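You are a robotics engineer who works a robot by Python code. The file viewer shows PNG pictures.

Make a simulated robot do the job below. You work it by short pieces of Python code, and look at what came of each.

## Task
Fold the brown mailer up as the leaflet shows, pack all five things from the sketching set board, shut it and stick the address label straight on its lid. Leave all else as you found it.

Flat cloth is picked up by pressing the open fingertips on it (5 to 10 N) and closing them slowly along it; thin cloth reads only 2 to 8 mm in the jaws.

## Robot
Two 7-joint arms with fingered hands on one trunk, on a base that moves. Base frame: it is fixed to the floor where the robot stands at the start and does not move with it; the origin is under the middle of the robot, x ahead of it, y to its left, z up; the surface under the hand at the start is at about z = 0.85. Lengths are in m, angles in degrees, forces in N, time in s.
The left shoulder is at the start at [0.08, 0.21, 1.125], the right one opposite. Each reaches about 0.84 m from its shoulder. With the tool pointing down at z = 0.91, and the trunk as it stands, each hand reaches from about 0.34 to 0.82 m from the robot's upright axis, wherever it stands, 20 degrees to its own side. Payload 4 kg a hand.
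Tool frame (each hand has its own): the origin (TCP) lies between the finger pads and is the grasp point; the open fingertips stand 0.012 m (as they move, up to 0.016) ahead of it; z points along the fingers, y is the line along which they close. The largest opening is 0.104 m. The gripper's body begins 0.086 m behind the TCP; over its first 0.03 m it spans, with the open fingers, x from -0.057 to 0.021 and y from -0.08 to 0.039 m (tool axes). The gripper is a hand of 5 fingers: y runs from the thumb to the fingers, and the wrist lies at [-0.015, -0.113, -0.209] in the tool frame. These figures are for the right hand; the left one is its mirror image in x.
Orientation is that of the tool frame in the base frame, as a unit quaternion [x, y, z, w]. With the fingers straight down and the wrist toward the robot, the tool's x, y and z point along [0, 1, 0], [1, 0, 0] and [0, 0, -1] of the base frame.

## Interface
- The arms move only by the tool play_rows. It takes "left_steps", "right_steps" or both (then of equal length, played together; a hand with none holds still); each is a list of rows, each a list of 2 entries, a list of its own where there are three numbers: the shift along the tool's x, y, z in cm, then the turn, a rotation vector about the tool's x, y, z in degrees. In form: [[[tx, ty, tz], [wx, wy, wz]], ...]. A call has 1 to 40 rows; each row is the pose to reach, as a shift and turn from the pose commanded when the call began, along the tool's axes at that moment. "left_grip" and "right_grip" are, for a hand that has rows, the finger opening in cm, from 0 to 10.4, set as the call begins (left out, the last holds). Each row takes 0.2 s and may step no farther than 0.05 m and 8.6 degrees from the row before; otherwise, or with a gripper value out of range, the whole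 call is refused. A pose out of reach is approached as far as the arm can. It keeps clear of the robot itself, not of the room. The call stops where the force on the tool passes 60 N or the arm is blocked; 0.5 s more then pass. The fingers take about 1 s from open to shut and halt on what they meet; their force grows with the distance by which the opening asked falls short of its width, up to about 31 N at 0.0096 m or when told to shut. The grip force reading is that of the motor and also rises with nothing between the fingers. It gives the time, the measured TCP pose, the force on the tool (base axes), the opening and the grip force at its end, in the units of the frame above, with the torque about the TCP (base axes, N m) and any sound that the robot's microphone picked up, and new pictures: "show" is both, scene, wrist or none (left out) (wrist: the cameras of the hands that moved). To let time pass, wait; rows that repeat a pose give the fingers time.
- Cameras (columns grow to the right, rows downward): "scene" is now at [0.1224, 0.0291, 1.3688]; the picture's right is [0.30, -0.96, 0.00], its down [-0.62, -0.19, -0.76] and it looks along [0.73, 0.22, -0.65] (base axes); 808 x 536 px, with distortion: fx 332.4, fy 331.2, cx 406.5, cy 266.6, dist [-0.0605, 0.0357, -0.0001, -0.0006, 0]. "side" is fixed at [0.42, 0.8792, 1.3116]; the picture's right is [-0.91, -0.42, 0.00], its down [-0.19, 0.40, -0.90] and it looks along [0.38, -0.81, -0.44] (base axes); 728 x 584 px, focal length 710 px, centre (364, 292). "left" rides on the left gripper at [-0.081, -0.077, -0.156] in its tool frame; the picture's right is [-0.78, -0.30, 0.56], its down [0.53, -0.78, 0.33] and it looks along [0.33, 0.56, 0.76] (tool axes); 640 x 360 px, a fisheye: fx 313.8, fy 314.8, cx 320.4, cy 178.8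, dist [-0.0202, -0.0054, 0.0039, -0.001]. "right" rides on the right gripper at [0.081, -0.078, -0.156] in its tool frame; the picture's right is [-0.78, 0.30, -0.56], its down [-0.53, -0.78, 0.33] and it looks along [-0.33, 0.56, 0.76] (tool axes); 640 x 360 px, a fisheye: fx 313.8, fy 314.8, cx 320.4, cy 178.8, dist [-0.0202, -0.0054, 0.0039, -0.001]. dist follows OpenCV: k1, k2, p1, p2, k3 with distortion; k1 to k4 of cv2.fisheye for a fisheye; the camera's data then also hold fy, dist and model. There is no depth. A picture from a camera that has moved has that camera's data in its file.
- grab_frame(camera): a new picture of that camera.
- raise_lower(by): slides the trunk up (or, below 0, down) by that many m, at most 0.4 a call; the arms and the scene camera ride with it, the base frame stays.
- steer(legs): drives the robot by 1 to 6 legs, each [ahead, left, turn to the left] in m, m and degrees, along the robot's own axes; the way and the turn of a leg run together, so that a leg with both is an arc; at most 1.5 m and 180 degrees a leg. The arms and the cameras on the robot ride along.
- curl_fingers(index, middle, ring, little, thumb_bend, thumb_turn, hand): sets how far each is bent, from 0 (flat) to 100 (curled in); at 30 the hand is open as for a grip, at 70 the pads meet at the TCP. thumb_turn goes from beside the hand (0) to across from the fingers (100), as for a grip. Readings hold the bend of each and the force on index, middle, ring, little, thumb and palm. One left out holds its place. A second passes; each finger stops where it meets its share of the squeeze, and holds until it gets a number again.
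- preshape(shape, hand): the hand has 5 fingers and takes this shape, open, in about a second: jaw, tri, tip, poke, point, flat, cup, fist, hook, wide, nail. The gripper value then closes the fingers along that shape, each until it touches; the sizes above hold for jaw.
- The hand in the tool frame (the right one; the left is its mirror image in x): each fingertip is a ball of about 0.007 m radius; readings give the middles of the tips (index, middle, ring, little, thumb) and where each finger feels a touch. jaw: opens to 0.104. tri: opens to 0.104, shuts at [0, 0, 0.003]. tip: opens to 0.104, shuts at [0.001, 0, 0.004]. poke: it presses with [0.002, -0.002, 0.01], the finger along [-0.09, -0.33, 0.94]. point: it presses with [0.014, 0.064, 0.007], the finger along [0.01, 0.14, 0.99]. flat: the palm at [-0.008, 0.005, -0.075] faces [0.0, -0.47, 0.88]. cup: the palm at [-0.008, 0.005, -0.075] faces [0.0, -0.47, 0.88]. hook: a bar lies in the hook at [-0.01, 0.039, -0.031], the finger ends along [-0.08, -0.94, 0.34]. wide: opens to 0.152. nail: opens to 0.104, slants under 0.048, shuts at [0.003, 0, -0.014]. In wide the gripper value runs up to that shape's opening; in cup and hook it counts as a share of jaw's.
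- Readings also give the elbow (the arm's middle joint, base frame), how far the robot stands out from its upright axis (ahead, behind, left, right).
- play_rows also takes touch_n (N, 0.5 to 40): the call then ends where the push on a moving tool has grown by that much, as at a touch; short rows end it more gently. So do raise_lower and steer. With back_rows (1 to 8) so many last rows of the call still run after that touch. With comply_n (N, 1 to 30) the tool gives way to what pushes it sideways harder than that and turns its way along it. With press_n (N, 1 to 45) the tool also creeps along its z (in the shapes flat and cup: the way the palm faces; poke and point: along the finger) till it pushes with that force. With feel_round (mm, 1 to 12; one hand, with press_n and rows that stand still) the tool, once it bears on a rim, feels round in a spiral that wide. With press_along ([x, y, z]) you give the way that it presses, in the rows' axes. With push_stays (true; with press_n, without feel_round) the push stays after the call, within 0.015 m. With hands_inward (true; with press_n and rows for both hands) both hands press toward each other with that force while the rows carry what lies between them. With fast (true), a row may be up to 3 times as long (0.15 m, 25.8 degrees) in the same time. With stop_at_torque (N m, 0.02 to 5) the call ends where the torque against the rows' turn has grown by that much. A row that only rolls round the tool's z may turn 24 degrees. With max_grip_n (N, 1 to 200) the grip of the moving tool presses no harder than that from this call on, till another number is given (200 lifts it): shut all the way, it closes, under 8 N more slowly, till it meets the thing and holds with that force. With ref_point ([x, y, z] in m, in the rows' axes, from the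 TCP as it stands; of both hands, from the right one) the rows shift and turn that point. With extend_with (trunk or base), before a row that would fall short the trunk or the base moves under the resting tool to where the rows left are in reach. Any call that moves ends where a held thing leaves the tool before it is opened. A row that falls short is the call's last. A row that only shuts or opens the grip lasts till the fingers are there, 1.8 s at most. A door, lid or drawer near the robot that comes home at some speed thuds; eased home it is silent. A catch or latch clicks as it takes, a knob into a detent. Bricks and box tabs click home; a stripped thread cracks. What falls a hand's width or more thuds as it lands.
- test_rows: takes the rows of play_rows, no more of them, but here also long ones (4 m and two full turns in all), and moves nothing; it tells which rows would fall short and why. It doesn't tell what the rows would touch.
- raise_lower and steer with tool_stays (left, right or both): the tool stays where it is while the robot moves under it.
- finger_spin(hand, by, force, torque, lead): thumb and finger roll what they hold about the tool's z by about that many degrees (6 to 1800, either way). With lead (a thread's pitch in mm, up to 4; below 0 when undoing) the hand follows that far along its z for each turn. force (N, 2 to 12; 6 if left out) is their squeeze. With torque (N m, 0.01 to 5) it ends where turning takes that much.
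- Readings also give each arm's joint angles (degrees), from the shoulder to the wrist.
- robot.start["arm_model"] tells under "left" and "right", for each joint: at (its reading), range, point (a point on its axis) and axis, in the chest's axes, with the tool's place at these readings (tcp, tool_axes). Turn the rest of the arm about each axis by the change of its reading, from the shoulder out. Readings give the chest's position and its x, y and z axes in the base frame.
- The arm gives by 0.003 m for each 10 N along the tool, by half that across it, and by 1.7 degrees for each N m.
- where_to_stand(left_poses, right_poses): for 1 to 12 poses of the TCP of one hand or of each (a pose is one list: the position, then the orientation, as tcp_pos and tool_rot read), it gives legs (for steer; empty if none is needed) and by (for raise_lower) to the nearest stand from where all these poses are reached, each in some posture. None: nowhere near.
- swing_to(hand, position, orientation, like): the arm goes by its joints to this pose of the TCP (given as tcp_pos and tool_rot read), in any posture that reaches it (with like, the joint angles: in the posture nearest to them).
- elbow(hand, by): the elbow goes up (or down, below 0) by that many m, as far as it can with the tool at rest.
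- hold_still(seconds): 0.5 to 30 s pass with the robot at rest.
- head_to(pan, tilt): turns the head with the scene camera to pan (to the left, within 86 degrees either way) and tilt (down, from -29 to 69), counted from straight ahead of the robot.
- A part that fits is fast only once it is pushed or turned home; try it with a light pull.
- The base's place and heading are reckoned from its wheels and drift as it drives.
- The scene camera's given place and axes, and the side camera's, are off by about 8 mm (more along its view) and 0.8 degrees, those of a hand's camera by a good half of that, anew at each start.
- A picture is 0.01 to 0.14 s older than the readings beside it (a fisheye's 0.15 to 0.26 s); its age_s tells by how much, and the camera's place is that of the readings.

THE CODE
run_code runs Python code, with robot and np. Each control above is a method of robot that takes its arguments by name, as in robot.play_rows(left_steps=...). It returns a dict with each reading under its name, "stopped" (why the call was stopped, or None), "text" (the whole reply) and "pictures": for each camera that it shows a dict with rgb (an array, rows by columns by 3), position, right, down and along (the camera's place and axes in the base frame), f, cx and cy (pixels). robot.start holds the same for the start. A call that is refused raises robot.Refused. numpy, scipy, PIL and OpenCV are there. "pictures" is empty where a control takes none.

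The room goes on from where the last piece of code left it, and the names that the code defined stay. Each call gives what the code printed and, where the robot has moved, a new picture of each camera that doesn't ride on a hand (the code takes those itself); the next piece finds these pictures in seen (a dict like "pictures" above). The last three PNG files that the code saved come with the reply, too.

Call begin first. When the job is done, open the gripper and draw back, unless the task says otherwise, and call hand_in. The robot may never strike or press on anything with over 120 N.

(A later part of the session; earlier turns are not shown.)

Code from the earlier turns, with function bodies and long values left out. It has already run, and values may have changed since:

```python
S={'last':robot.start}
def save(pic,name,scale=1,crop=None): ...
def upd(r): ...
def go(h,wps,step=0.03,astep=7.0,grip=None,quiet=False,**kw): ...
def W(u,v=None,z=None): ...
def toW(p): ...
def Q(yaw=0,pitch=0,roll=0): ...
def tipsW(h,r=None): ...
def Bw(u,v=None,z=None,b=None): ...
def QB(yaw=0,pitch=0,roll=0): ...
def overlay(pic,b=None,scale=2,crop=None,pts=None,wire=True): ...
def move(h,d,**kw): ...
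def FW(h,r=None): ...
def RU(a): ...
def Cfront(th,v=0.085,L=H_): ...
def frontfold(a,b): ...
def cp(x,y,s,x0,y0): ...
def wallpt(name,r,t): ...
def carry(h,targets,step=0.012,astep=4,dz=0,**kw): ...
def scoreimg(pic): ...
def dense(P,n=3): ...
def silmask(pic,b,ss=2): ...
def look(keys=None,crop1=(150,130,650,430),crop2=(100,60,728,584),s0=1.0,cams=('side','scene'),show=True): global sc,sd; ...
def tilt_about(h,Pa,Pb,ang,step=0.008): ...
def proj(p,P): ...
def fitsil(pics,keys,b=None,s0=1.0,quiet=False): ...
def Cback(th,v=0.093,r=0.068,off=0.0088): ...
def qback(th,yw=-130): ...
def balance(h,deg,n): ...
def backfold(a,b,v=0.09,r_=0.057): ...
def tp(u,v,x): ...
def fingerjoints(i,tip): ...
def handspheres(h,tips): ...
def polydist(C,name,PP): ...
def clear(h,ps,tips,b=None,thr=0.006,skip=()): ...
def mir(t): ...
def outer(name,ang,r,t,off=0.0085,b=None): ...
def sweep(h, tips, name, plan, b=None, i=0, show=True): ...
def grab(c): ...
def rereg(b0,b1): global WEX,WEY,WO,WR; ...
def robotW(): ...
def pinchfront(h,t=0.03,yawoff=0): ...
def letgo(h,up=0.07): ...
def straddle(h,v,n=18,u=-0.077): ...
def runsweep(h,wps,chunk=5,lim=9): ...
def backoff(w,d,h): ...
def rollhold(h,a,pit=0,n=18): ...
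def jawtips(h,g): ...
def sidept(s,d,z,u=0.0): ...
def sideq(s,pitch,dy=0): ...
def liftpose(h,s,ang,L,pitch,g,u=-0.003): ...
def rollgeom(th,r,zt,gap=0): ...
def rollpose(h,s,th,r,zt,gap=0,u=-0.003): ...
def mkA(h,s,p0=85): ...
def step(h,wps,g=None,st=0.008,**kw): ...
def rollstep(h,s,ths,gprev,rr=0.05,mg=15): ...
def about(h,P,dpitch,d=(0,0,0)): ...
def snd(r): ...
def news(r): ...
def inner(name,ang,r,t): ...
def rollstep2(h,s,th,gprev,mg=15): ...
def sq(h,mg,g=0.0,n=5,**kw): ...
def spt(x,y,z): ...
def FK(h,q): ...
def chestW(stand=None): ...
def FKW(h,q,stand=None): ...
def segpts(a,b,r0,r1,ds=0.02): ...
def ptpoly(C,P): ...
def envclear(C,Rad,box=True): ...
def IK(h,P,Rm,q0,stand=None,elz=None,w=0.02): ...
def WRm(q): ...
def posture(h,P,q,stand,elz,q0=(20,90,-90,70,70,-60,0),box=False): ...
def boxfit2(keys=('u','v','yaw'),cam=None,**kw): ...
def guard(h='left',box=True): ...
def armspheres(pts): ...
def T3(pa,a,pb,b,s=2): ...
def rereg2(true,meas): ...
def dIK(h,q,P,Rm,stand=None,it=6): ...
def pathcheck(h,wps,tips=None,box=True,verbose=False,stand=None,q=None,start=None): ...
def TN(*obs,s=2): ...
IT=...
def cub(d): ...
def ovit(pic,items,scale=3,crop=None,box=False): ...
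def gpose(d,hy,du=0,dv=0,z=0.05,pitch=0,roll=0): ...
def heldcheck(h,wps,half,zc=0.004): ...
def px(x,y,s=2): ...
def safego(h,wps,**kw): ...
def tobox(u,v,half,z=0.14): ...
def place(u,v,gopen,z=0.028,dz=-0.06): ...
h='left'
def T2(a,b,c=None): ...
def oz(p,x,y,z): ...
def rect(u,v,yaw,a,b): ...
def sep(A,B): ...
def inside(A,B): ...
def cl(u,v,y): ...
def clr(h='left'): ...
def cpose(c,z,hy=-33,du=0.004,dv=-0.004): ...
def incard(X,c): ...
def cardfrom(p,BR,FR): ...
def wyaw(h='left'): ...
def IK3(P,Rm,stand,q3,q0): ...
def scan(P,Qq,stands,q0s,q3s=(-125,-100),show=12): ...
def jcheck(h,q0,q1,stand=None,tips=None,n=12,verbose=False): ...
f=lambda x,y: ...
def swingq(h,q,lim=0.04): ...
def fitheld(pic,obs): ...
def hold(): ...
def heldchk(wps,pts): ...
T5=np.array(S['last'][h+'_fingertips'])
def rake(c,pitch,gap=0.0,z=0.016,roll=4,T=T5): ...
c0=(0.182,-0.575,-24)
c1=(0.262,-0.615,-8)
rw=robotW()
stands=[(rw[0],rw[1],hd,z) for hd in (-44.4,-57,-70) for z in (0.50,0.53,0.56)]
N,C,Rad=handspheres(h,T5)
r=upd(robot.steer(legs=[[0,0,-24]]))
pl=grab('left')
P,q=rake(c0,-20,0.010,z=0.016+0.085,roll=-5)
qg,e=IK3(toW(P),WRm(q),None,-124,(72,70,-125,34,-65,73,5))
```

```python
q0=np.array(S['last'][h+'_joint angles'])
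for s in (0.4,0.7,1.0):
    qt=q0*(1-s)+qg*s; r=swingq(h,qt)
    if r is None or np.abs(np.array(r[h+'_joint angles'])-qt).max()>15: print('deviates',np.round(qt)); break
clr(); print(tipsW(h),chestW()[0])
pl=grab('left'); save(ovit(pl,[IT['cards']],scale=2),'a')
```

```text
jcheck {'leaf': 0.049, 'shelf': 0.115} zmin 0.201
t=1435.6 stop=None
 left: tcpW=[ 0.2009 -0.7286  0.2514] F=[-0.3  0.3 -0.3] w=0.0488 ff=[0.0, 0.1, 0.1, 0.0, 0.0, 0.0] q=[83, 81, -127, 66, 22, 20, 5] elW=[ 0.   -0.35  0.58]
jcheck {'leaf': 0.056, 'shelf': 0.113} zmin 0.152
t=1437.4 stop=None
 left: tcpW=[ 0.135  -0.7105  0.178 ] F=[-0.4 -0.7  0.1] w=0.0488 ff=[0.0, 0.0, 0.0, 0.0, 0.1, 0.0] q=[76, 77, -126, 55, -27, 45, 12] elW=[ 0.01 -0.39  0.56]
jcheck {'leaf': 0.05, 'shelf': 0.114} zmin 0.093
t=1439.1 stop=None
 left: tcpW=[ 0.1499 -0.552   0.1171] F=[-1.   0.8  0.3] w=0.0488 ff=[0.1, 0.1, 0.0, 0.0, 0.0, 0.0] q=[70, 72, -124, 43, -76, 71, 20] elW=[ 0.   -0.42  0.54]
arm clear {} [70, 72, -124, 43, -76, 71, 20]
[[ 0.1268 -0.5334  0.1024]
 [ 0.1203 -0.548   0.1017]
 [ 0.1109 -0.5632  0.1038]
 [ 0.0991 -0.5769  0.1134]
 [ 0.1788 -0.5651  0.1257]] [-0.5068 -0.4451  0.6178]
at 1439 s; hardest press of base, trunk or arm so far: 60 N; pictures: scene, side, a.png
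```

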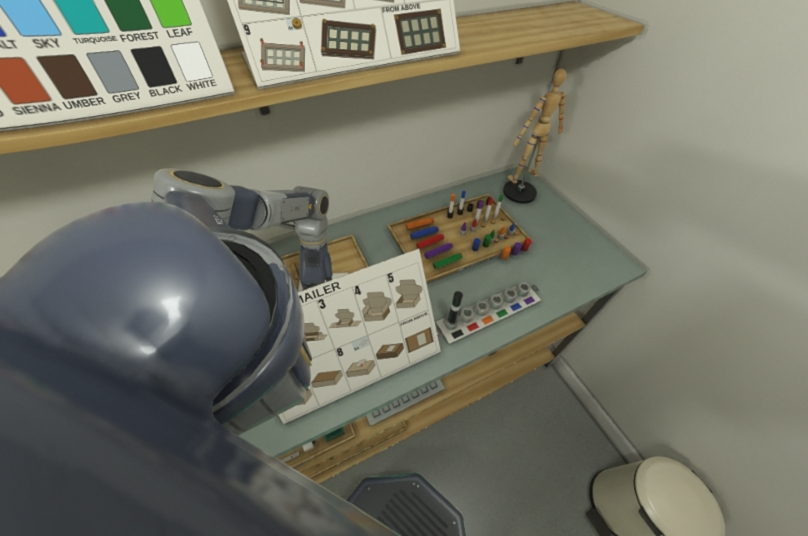

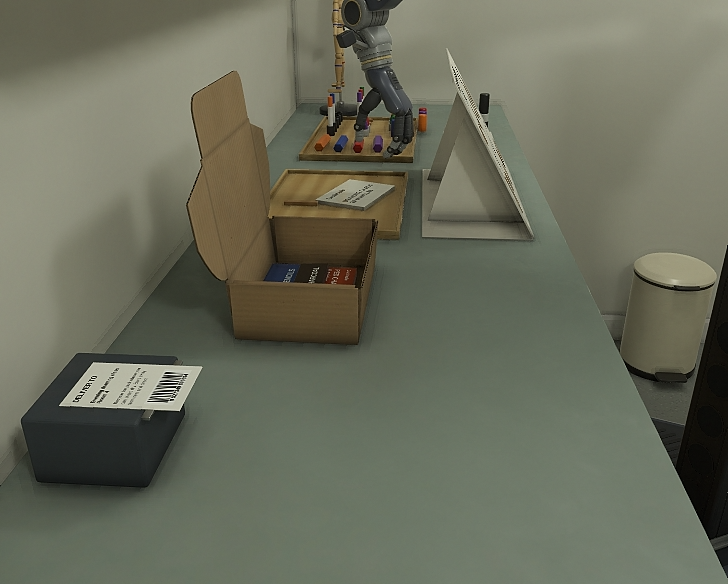

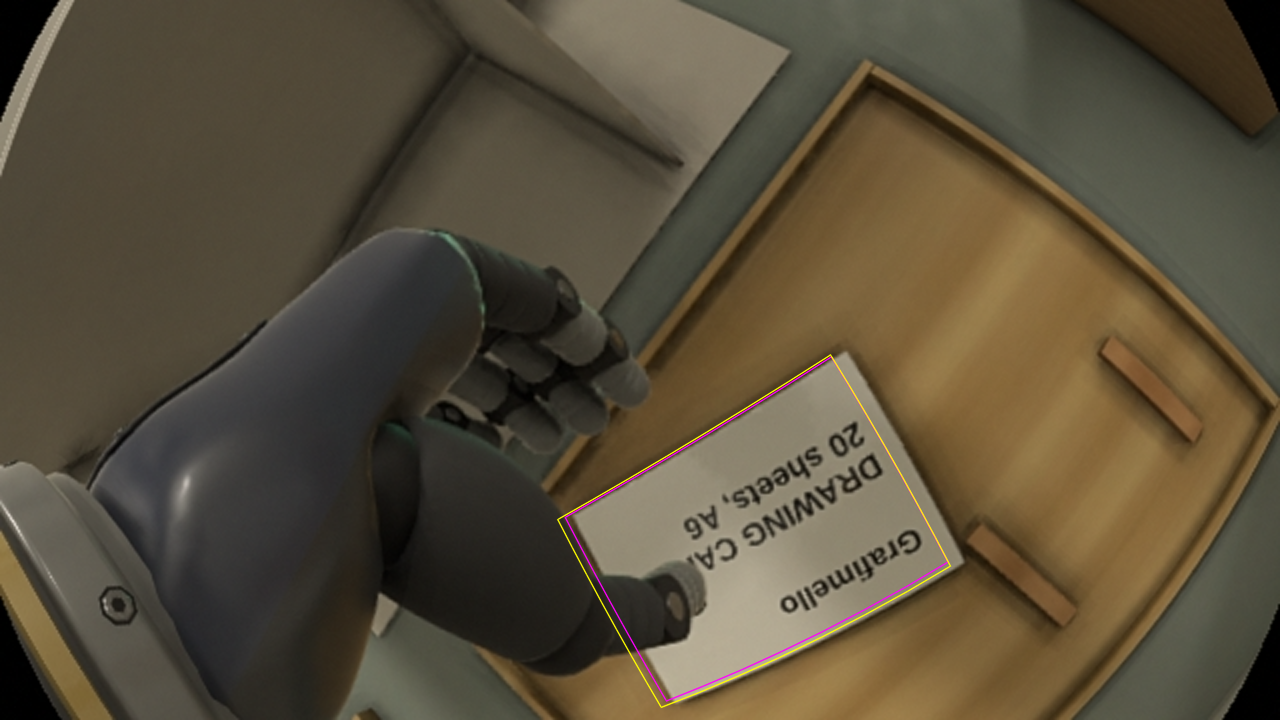

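```python
upd(robot.raise_lower(by=-0.07)); clr()
r=upd(robot.raise_lower(by=-0.02,touch_n=1.0)); print(r['stopped'],tipsW(h)[[0,1,2,3]],r.get('left_touch'),FW(h)); clr()
zf=tipsW(h)[1,2]
RP=[(0.182,-0.574,-24),(0.197,-0.584,-24),(0.212,-0.594,-23),(0.229,-0.603,-18),(0.246,-0.610,-12),(0.263,-0.615,-6)]
BLK=rect(0.2,-2,0,0.01,0.01)
for c in RP: print(np.round(cl(*c),3))
wps=[rake(c,pt,0,z=zf+0.001,roll=-5) for c,pt in zip(RP,(-21,-23,-25,-28,-31,-34))]
m,qq,e=pathcheck(h,wps,verbose=True)
pl=grab('left'); save(ovit(pl,[IT['cards']],scale=2),'a')
```

```text
arm clear {} [70, 72, -124, 43, -77, 71, 20]
the force on the tool changed by as much as was asked; the commanded pose is now the measured one [[ 0.1254 -0.5335  0.0158]
 [ 0.1189 -0.5482  0.0151]
 [ 0.1095 -0.5633  0.0172]
 [ 0.0978 -0.5771  0.0268]] [None, [0.0146, 0.0297, 0.0112], None, None, None] [0.44 0.24 0.7 ]
arm clear {'leaf': 0.07} [70, 72, -124, 43, -76, 71, 20]
[0.001 0.091 1.332 0.019]
[0.004 0.094 1.322 0.035]
[0.007 0.098 1.312 0.04 ]
[0.009 0.102 1.305 0.035]
[0.012 0.107 1.302 0.033]
[0.015 0.112 1.305 0.023]
[ 0.157 -0.554  0.032] [  69   71 -124   40  -76   71   18] [ 0.   -0.42  0.45] {'leaf': (np.float64(0.071), np.float64(0.044))}
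[ 0.171 -0.563  0.033] [  67   71 -123   37  -76   70   17] [ 0.   -0.43  0.44] {'leaf': (np.float64(0.073), np.float64(0.058))}
[ 0.186 -0.574  0.034] [  65   70 -122   33  -76   69   16] [ 0.   -0.45  0.44] {}
[ 0.193 -0.579  0.035] [  64   70 -121   31  -75   68   18] [ 0.   -0.45  0.44] {}
[ 0.2   -0.585  0.035] [  62   70 -121   29  -75   68   20] [ 0.   -0.46  0.44] {}
[ 0.207 -0.59   0.036] [  61   69 -120   27  -75   67   22] [ 0.   -0.46  0.44] {}
[ 0.214 -0.595  0.037] [  60   69 -120   25  -74   66   24] [-0.   -0.47  0.43] {}
[ 0.222 -0.599  0.037] [  58   69 -119   23  -74   65   26] [-0.   -0.48  0.43] {}
[ 0.229 -0.603  0.038] [  57   68 -119   20  -74   65   28] [-0.   -0.48  0.43] {}
path {'leaf': [0.071, 0.044]} err 0.0 q [57, 68, -119, 20, -74, 65, 28] el [-0.   -0.48  0.43]
at 1442 s; hardest press of base, trunk or arm so far: 60 N; pictures: scene, side, a.png
```

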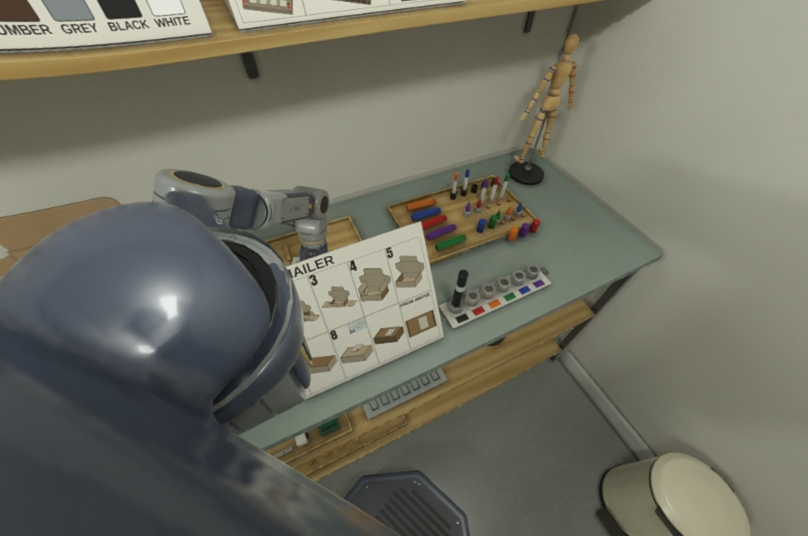

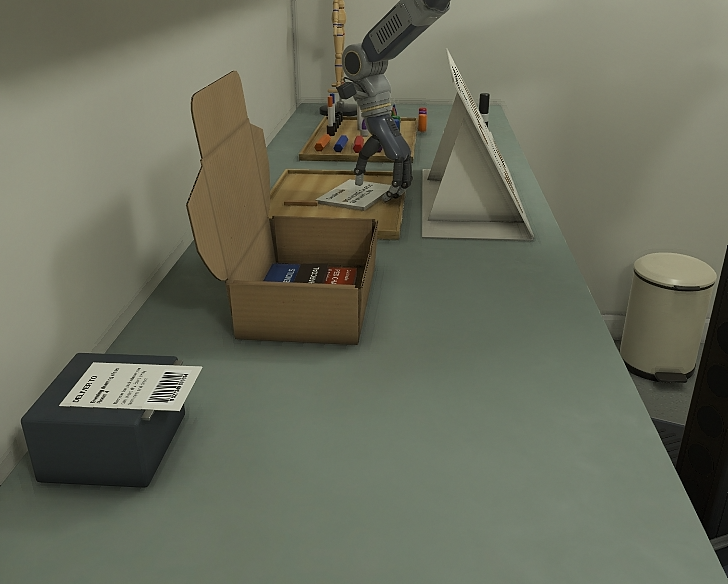

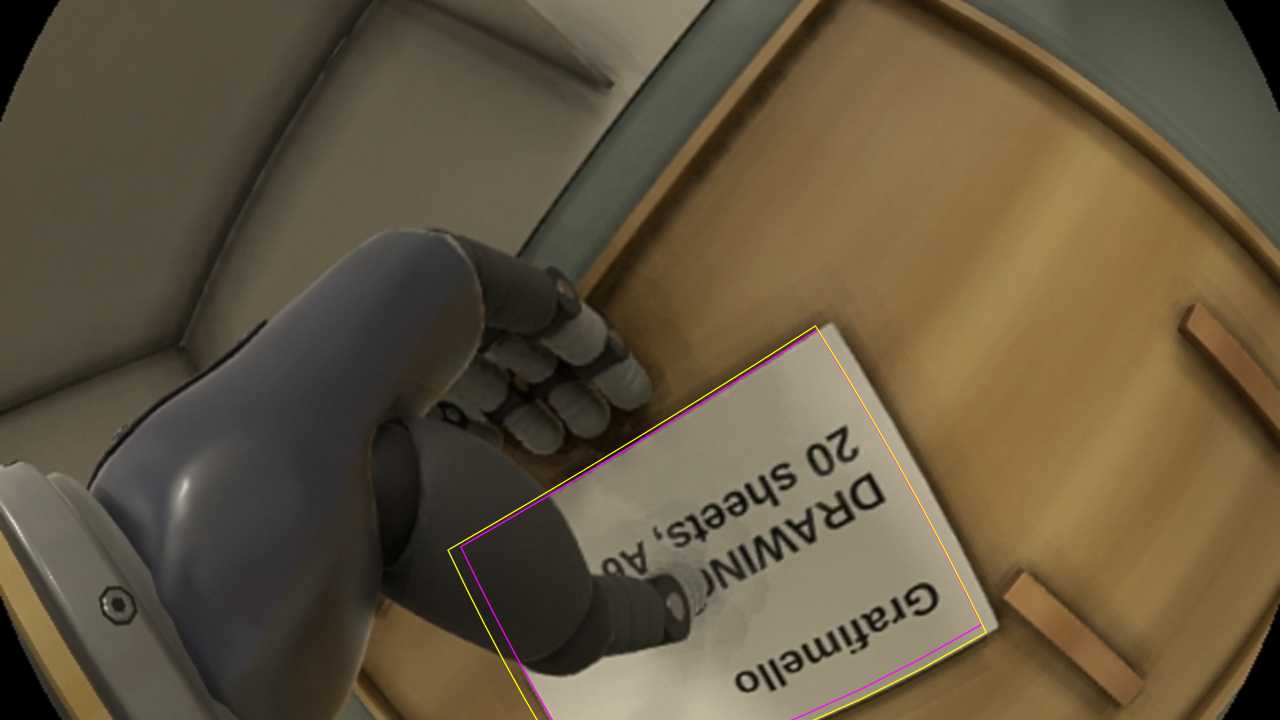

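```python
r=go(h,wps[:3],step=0.003,astep=1.5,quiet=True,touch_n=4); print(r['stopped'],r[h+'_finger forces'],FW(h),tipsW(h)[:3]); clr()
pl=grab('left'); save(ovit(pl,[dict(IT['cards'],u=RP[2][0],v=RP[2][1],yaw=RP[2][2])],scale=2),'a')
```

```text
None [0.1, 0.3, 0.0, 0.0, 0.0, 0.1] [-0.69  0.42 -0.4 ] [[ 0.1634 -0.5563  0.0178]
 [ 0.1571 -0.5711  0.0171]
 [ 0.1477 -0.5862  0.019 ]]
arm clear {'leaf': 0.078} [66, 71, -122, 35, -76, 69, 17]
at 1446 s; hardest press of base, trunk or arm so far: 60 N; pictures: scene, side, a.png
```

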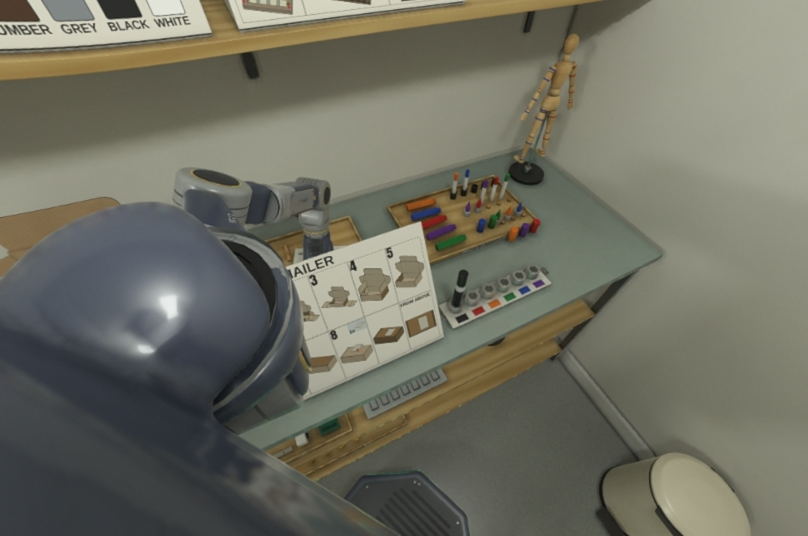

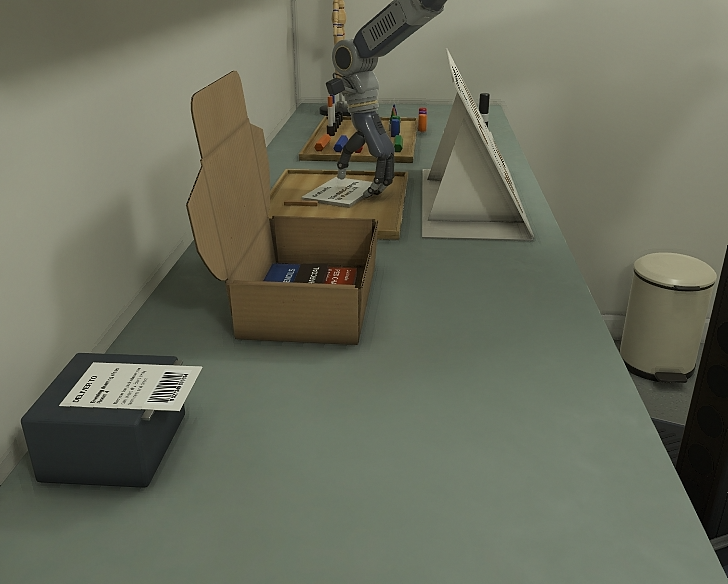

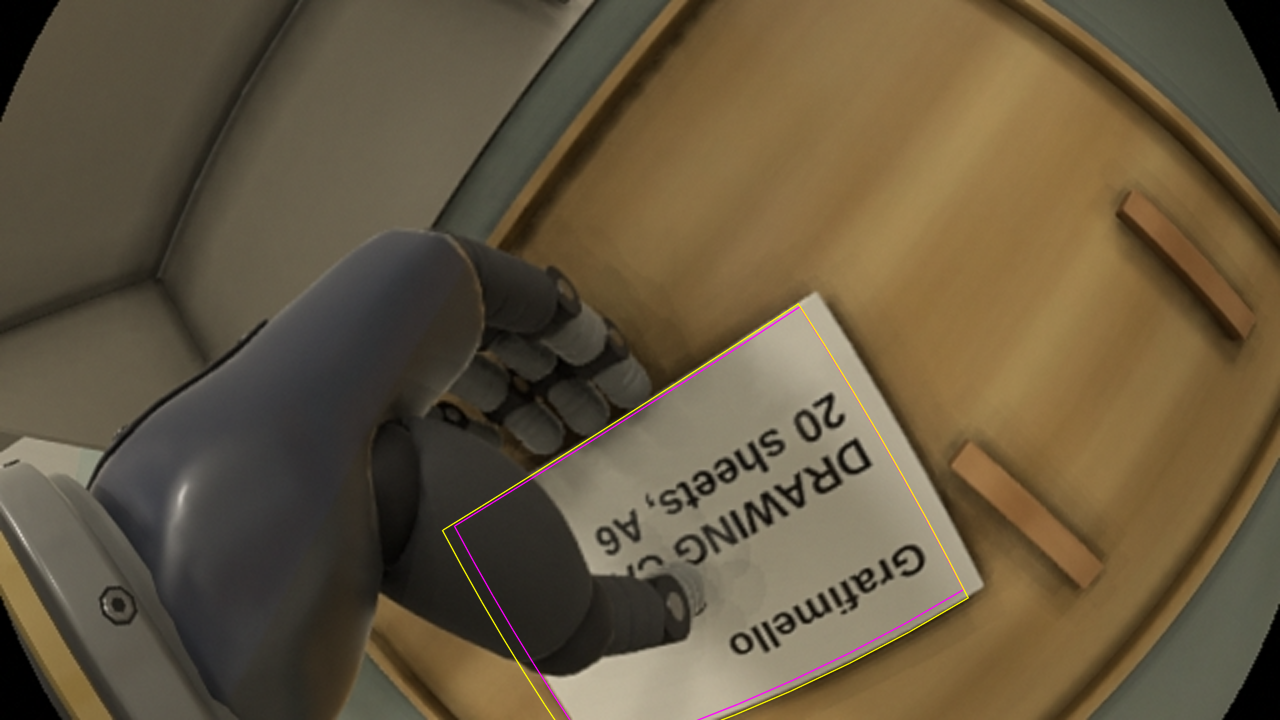

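```python
wps=[rake(c,pt,0,z=zf+0.0003,roll=-5) for c,pt in zip(RP,(-21,-23,-25,-28,-31,-34))]
r=go(h,wps[3:],step=0.003,astep=1.5,quiet=True,touch_n=4); print(r['stopped'],r[h+'_finger forces'],FW(h),tipsW(h)[:3]); clr()
pl=grab('left'); save(ovit(pl,[dict(IT['cards'],u=RP[5][0],v=RP[5][1],yaw=RP[5][2])],scale=2),'a')
```

```text
None [0.8, 1.1, 0.1, 0.1, 0.0, 0.0] [-0.12  1.7   2.  ] [[ 0.205  -0.5923  0.0156]
 [ 0.2027 -0.6101  0.0159]
 [ 0.1982 -0.6254  0.0164]]
arm clear {'leaf': 0.077} [57, 68, -119, 20, -74, 65, 28]
at 1450 s; hardest press of base, trunk or arm so far: 60 N; pictures: scene, side, a.png
```

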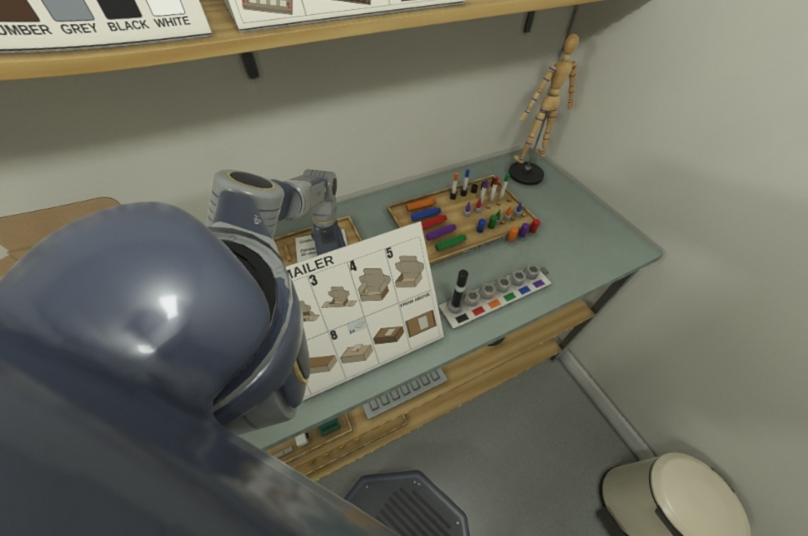

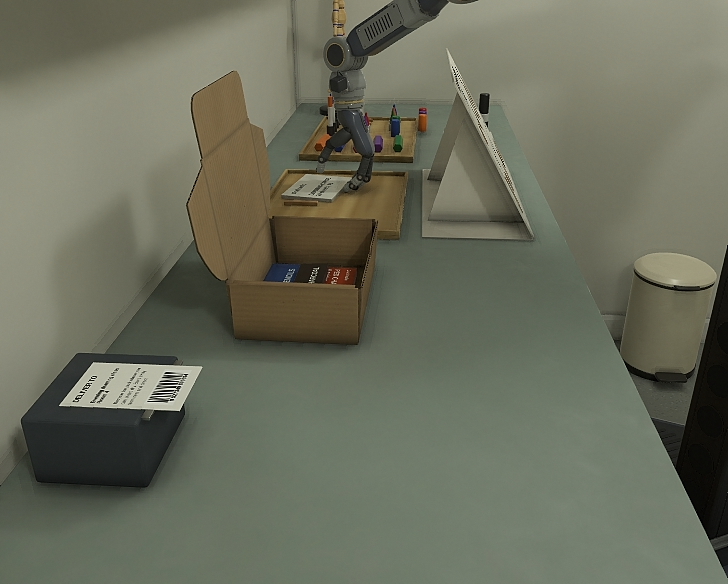

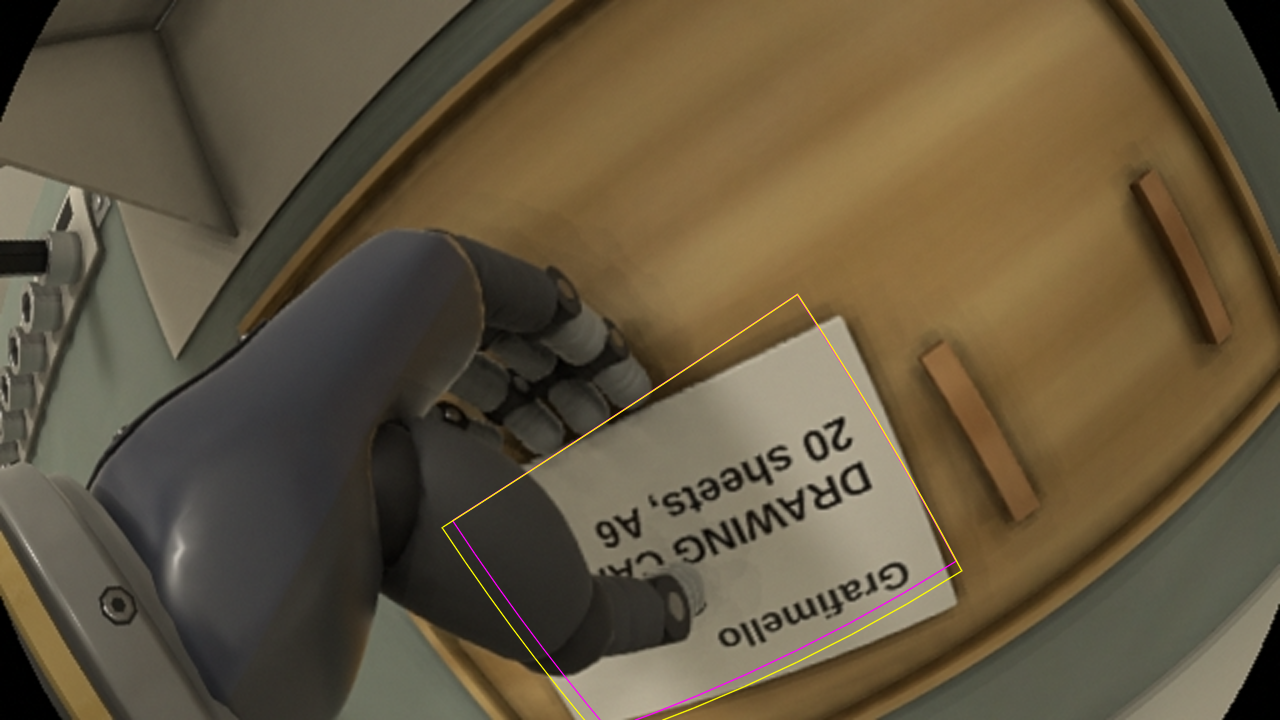

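```python
FLc=oz(pl,843,315,0.017); BLc=oz(pl,957,604,0.017); d=BLc-FLc; yaw=np.degrees(np.arctan2(d[1],d[0])); n=np.array([d[1],-d[0]])/np.linalg.norm(d); c=(FLc+BLc)/2+n*0.074
print(np.linalg.norm(d),c,yaw,np.round(cl(c[0],c[1],yaw),3)); IT['cards'].update(u=c[0],v=c[1]-0.003,yaw=yaw)
move(h,[-0.006,0.001,0.004],step=0.003,quiet=True)
upd(robot.raise_lower(by=0.083)); print(chestW()[0]); clr()
rw=robotW(); zc=chestW()[0][2]
for dz in (0.06,0.08,0.1):
  for q3 in (-130,-120,-100):
    P,q=gpose(IT['cards'],0,0,0,0.018,1.2,0); st=(rw[0],rw[1],rw[2],zc-dz); qq,e=IK3(toW(P),WRm(q),st,q3,(72,67,-125,39,54,-26,72)); pts,_,_=FKW(h,qq,st)
    print(dz,np.round(qq).astype(int),round(e,3),round(envclear(*armspheres(pts))['leaf'],3))
```

```text
0.10422064121990422 [ 0.2648 -0.6136] -14.000096958218878 [0.01  0.105 1.297 0.012]
[-0.506  -0.4447  0.6134]
arm clear {} [60, 70, -120, 26, -75, 64, 31]
0.06 [  67   64 -130   32   60  -17   66] 0.0 0.04
0.06 [  69   61 -120   32   54  -20   61] 0.0 0.032
0.06 [  71   56 -100   32   43  -24   50] 0.0 0.013
0.08 [  69   67 -130   38   57  -19   69] 0.0 0.041
0.08 [  72   64 -120   38   52  -22   63] 0.0 0.032
0.08 [  75   57 -100   38   41  -28   51] 0.0 0.008
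0.1 [  71   70 -130   43   56  -22   71] 0.0 0.041
0.1 [  74   67 -120   43   51  -25   64] 0.0 0.03
0.1 [  77   59 -100   43   40  -31   52] 0.0 0.003
at 1453 s; hardest press of base, trunk or arm so far: 60 N; pictures: scene, side
```

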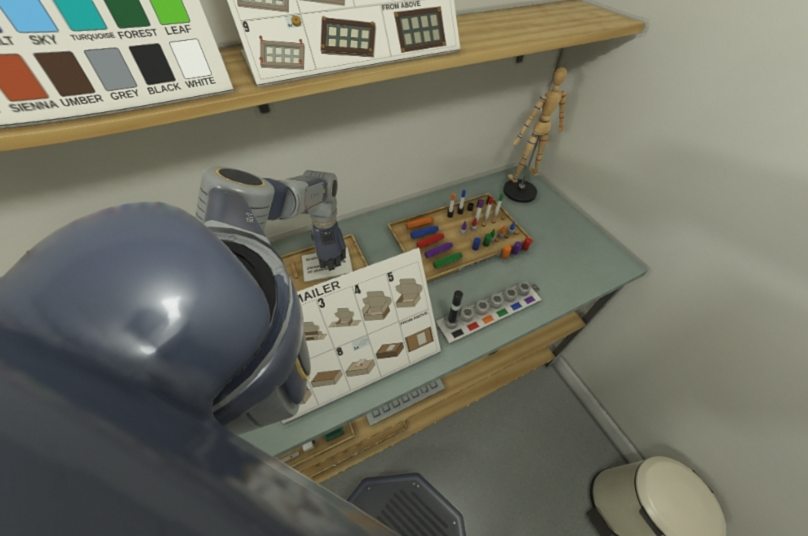

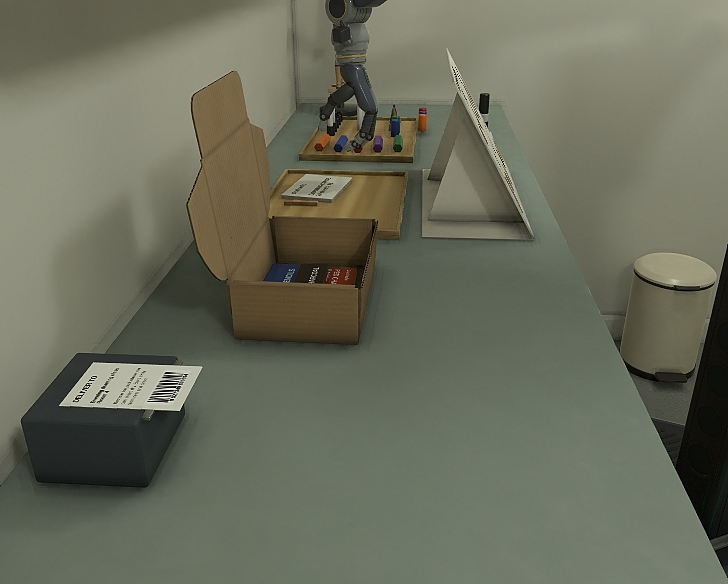

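```python
P,q=gpose(IT['cards'],0,0,0,0.098,1.2,0); qg,e=IK3(toW(P),WRm(q),None,-125,(72,67,-125,39,54,-26,72)); print(np.round(qg),e)
q0=np.array(S['last'][h+'_joint angles']); c,zm=jcheck(h,q0,qg,verbose=True)
assert c>0.04 and zm>0.06
for s in (0.35,0.68,1.0):
    qt=q0*(1-s)+qg*s; r=swingq(h,qt)
    if r is None or np.abs(np.array(r[h+'_joint angles'])-qt).max()>15: print('deviates',np.round(qt)); break
clr()
upd(robot.preshape(shape='wide',hand='left')); sq(h,200,g=11.6,n=5); clr(); print(S['last'][h+'_fingertips'])
pl=grab('left'); save(ovit(pl,[IT['cards']],scale=2),'a')
```

```text
[  71.   66. -125.   39.   53.  -21.   68.] 1.1102230246251565e-14
[ 0.221 -0.599  0.124]
[ 0.215 -0.639  0.116]
[ 0.216 -0.675  0.117]
[ 0.223 -0.703  0.124]
[ 0.235 -0.721  0.133]
[ 0.251 -0.729  0.142]
[ 0.268 -0.726  0.148]
[ 0.282 -0.714  0.149]
[ 0.292 -0.694  0.144]
[ 0.293 -0.669  0.133]
[ 0.285 -0.642  0.117]
[ 0.265 -0.617  0.098]
jcheck {'leaf': 0.091, 'shelf': 0.113, 'wall': 0.105} zmin 0.087
jcheck {'leaf': 0.105, 'shelf': 0.113} zmin 0.086
t=1454.5 stop=None
 left: tcpW=[ 0.2336 -0.7209  0.1315] F=[-0.4 -0.2  0.1] w=0.0488 ff=[0.0, 0.2, 0.0, 0.0, 0.0, 0.0] q=[65, 68, -120, 32, -33, 34, 45] elW=[ 0.   -0.45  0.51]
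jcheck {'leaf': 0.088, 'wall': 0.116} zmin 0.111
t=1456.0 stop=None
 left: tcpW=[ 0.2869 -0.7071  0.1482] F=[-0.3  0.9  0.9] w=0.0488 ff=[0.1, 0.0, 0.0, 0.0, 0.0, 0.1] q=[68, 68, -123, 37, 7, 5, 60] elW=[ 0.   -0.43  0.51]
jcheck {'leaf': 0.09, 'wall': 0.107} zmin 0.086
t=1457.4 stop=None
 left: tcpW=[ 0.2647 -0.6169  0.097 ] F=[-0.1  0.3  0.5] w=0.0488 ff=[0.1, 0.1, 0.0, 0.0, 0.0, 0.0] q=[73, 64, -121, 40, 50, -23, 65] elW=[-0.01 -0.41  0.49]
arm clear {} [73, 64, -121, 40, 50, -23, 65]
200 0.1149 0.1315 [0.0, 0.0, 0.0, 0.0, 0.0, 0.0] [ 0.02  0.05 -0.13] None
arm clear {} [73, 65, -121, 40, 50, -23, 65]
[[-0.0056, 0.0636, -0.0006], [0.0111, 0.0654, 0.0001], [0.0269, 0.0654, -0.0039], [0.0415, 0.0588, -0.0198], [-0.0002, -0.0661, -0.0011]]
at 1461 s; hardest press of base, trunk or arm so far: 60 N; pictures: scene, side, a.png
```

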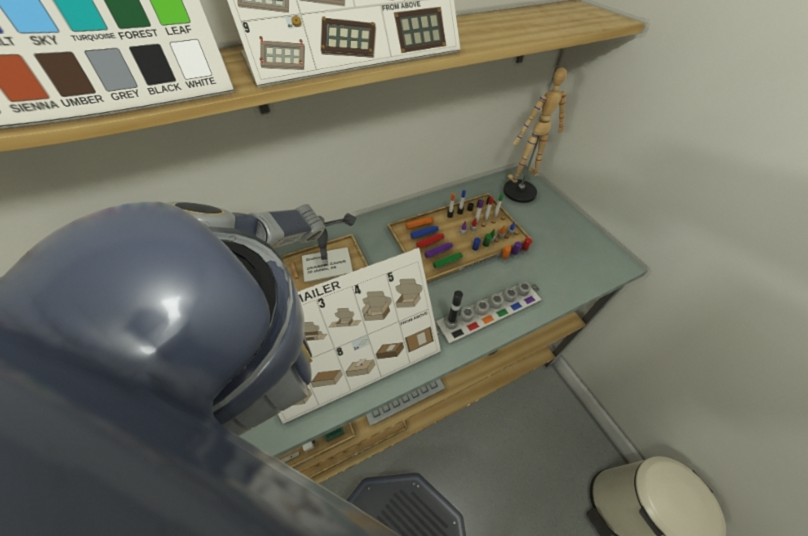

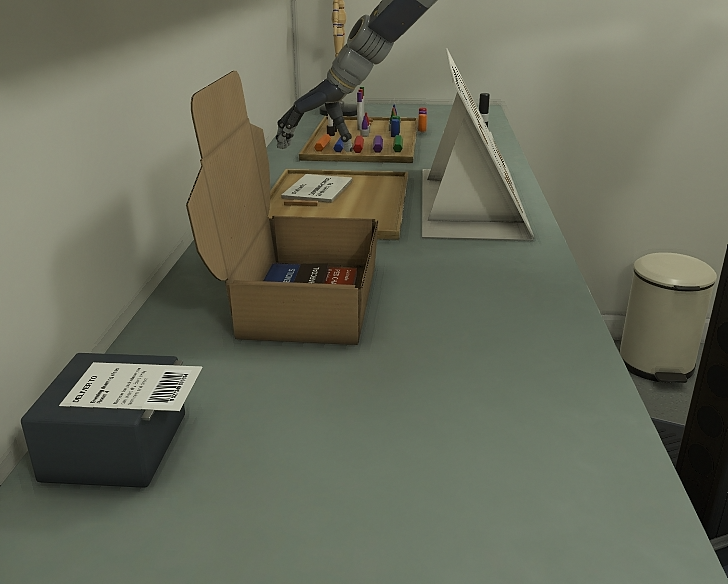

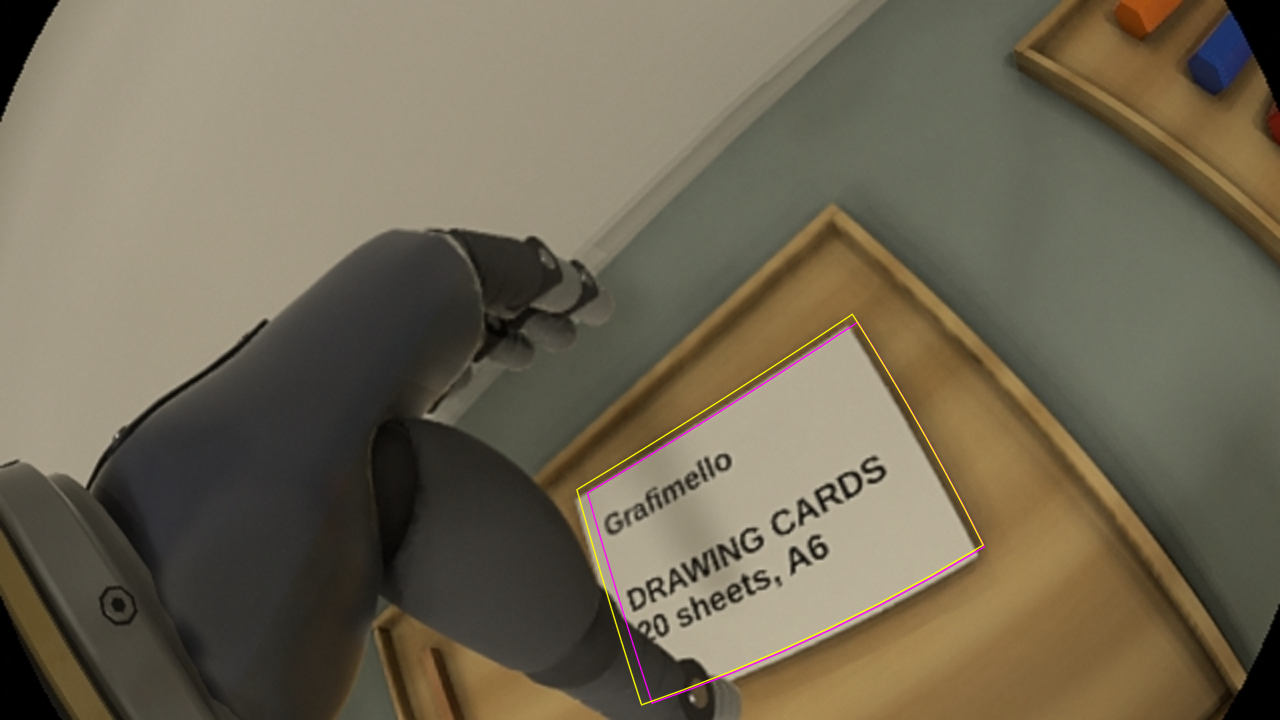

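```python
c=cardfrom(pl,(850,327),(978,555)); BLc=oz(pl,577,497,0.017); BRc=oz(pl,850,327,0.017); d=BLc-BRc; print(np.linalg.norm(d),np.degrees(np.arctan2(-d[0],d[1])))
IT['cards']['yaw']=-14
P,q=gpose(IT['cards'],0,0,-0.002,0.097,0.8,0); go(h,[(P,q)],step=0.003,astep=1,quiet=True); clr()
upd(robot.raise_lower(by=-0.06)); clr(); c=(IT['cards']['u'],IT['cards']['v'],-14); print(incard(tipsW(h),c))
pl=grab('left'); save(ovit(pl,[IT['cards']],scale=2),'a')
```

```text
len 0.1027 [ 0.2617 -0.6125] -13.7 [0.01  0.105 1.298 0.015]
0.14520222266966057 -14.305353781731508
arm clear {} [74, 65, -121, 42, 48, -23, 67]
arm clear {'leaf': 0.047} [74, 65, -121, 42, 48, -23, 67]
[[ 0.0636 -0.0075  0.0407]
 [ 0.0655  0.0092  0.04  ]
 [ 0.0654  0.025   0.0441]
 [ 0.0585  0.0396  0.0599]
 [-0.066  -0.002   0.039 ]]
at 1463 s; hardest press of base, trunk or arm so far: 60 N; pictures: scene, side, a.png
```

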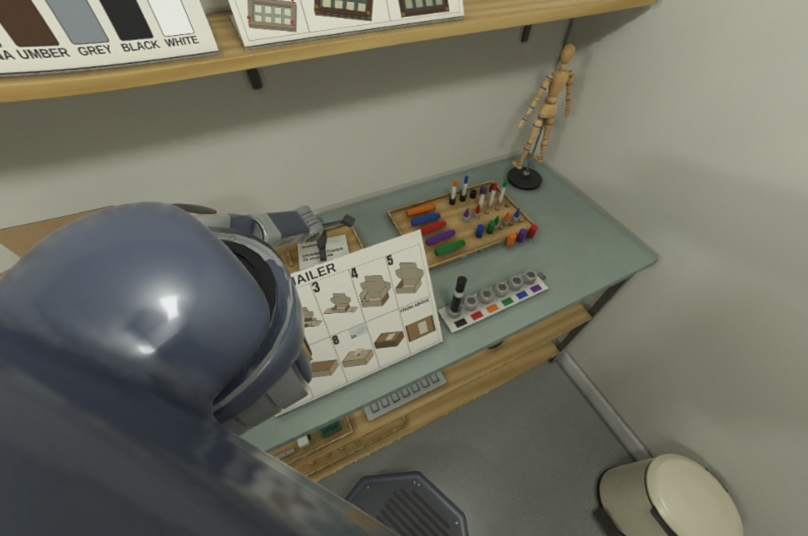

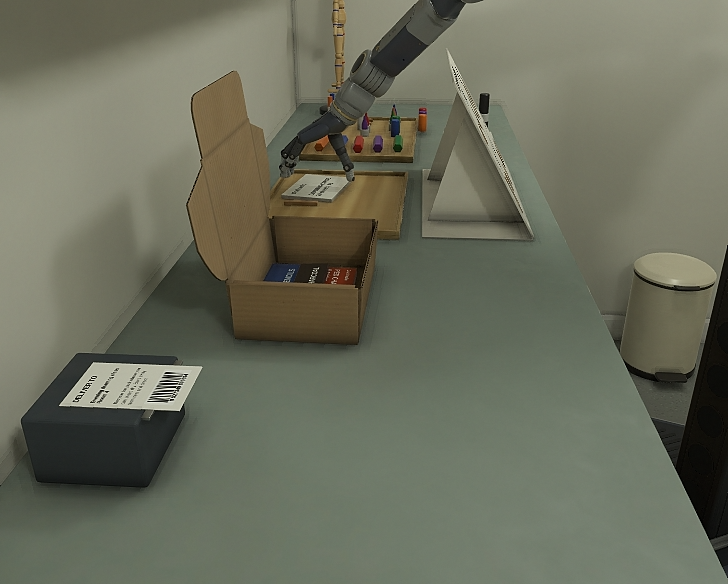

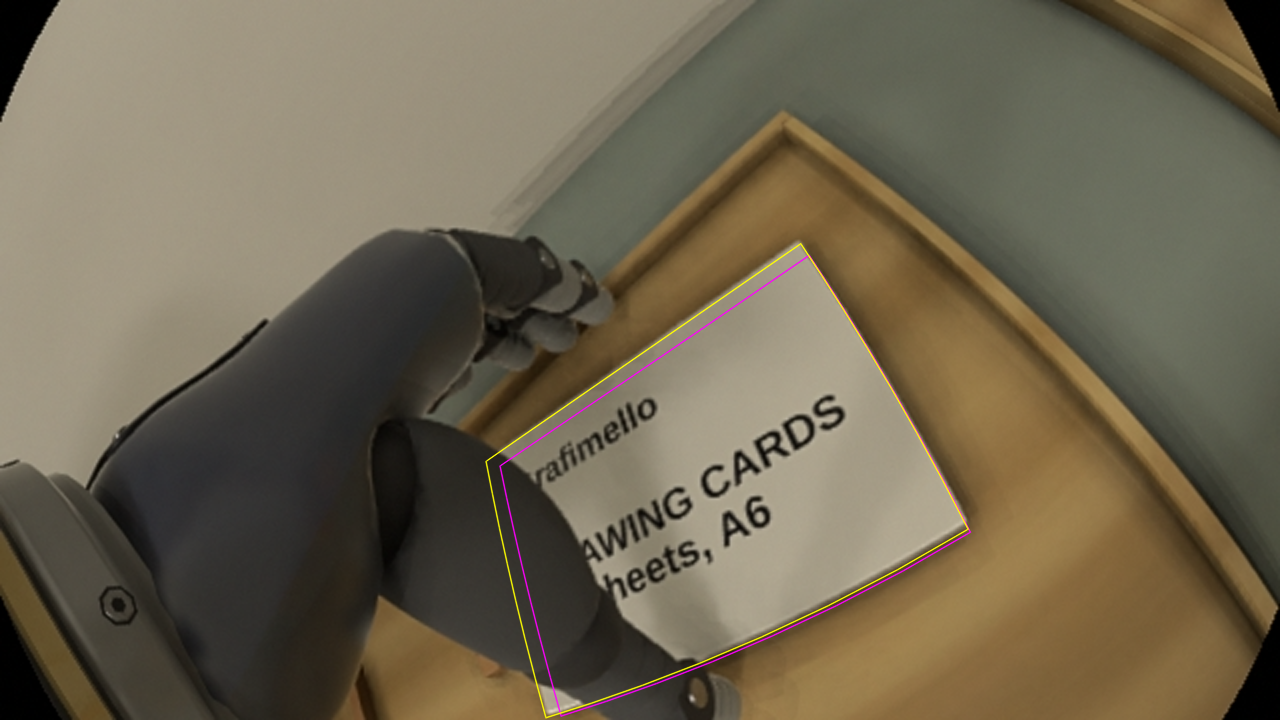

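```python
r=upd(robot.raise_lower(by=-0.028,touch_n=1.0)); print(r['stopped'],incard(tipsW(h),c)[[0,1,2,4]],r.get('left_touch'),FW(h)); assert clr()>0.022
assert tipsW(h)[[0,1,4],2].max()<0.0185
upd(robot.raise_lower(by=0.0015)); print(tipsW(h)[:,2])
r=sq(h,12,g=8.0,n=8); print(incard(tipsW(h),c)[[0,1,2,4]],r.get('left_touch')); clr()
pl=grab('left'); save(ovit(pl,[IT['cards']],scale=2),'a')
ps=grab('side'); save(ps,'c',scale=6,crop=(260,110,400,220))
```

```text
the force on the tool changed by as much as was asked; the commanded pose is now the measured one [[ 0.0632 -0.008   0.0169]
 [ 0.0651  0.0087  0.0162]
 [ 0.065   0.0245  0.0203]
 [-0.0659 -0.0022  0.0161]] [None, [0.0088, 0.0678, 0.0076], None, None, [-0.0006, -0.065, 0.0063]] [-0.28  0.35  2.7 ]
arm clear {'leaf': 0.031} [74, 65, -121, 41, 48, -23, 67]
[0.0179 0.0173 0.0213 0.0371 0.0173]
12 0.1001 0.115 [4.2, 4.3, 1.7, 0.0, 10.4, 0.1] [-0.46  0.12  3.4 ] None
[[ 0.0562 -0.0081  0.0166]
 [ 0.0566  0.0089  0.0161]
 [ 0.0559  0.0243  0.0207]
 [-0.0585 -0.002   0.0171]] [[-0.0056, 0.0523, 0.0046], [0.0098, 0.0543, 0.0048], [0.0272, 0.0525, 0.0044], None, [-0.0003, -0.053, 0.002]]
arm clear {'leaf': 0.032} [74, 65, -121, 42, 48, -24, 67]
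at 1468 s; hardest press of base, trunk or arm so far: 60 N; pictures: scene, side, a.png, c.png
```

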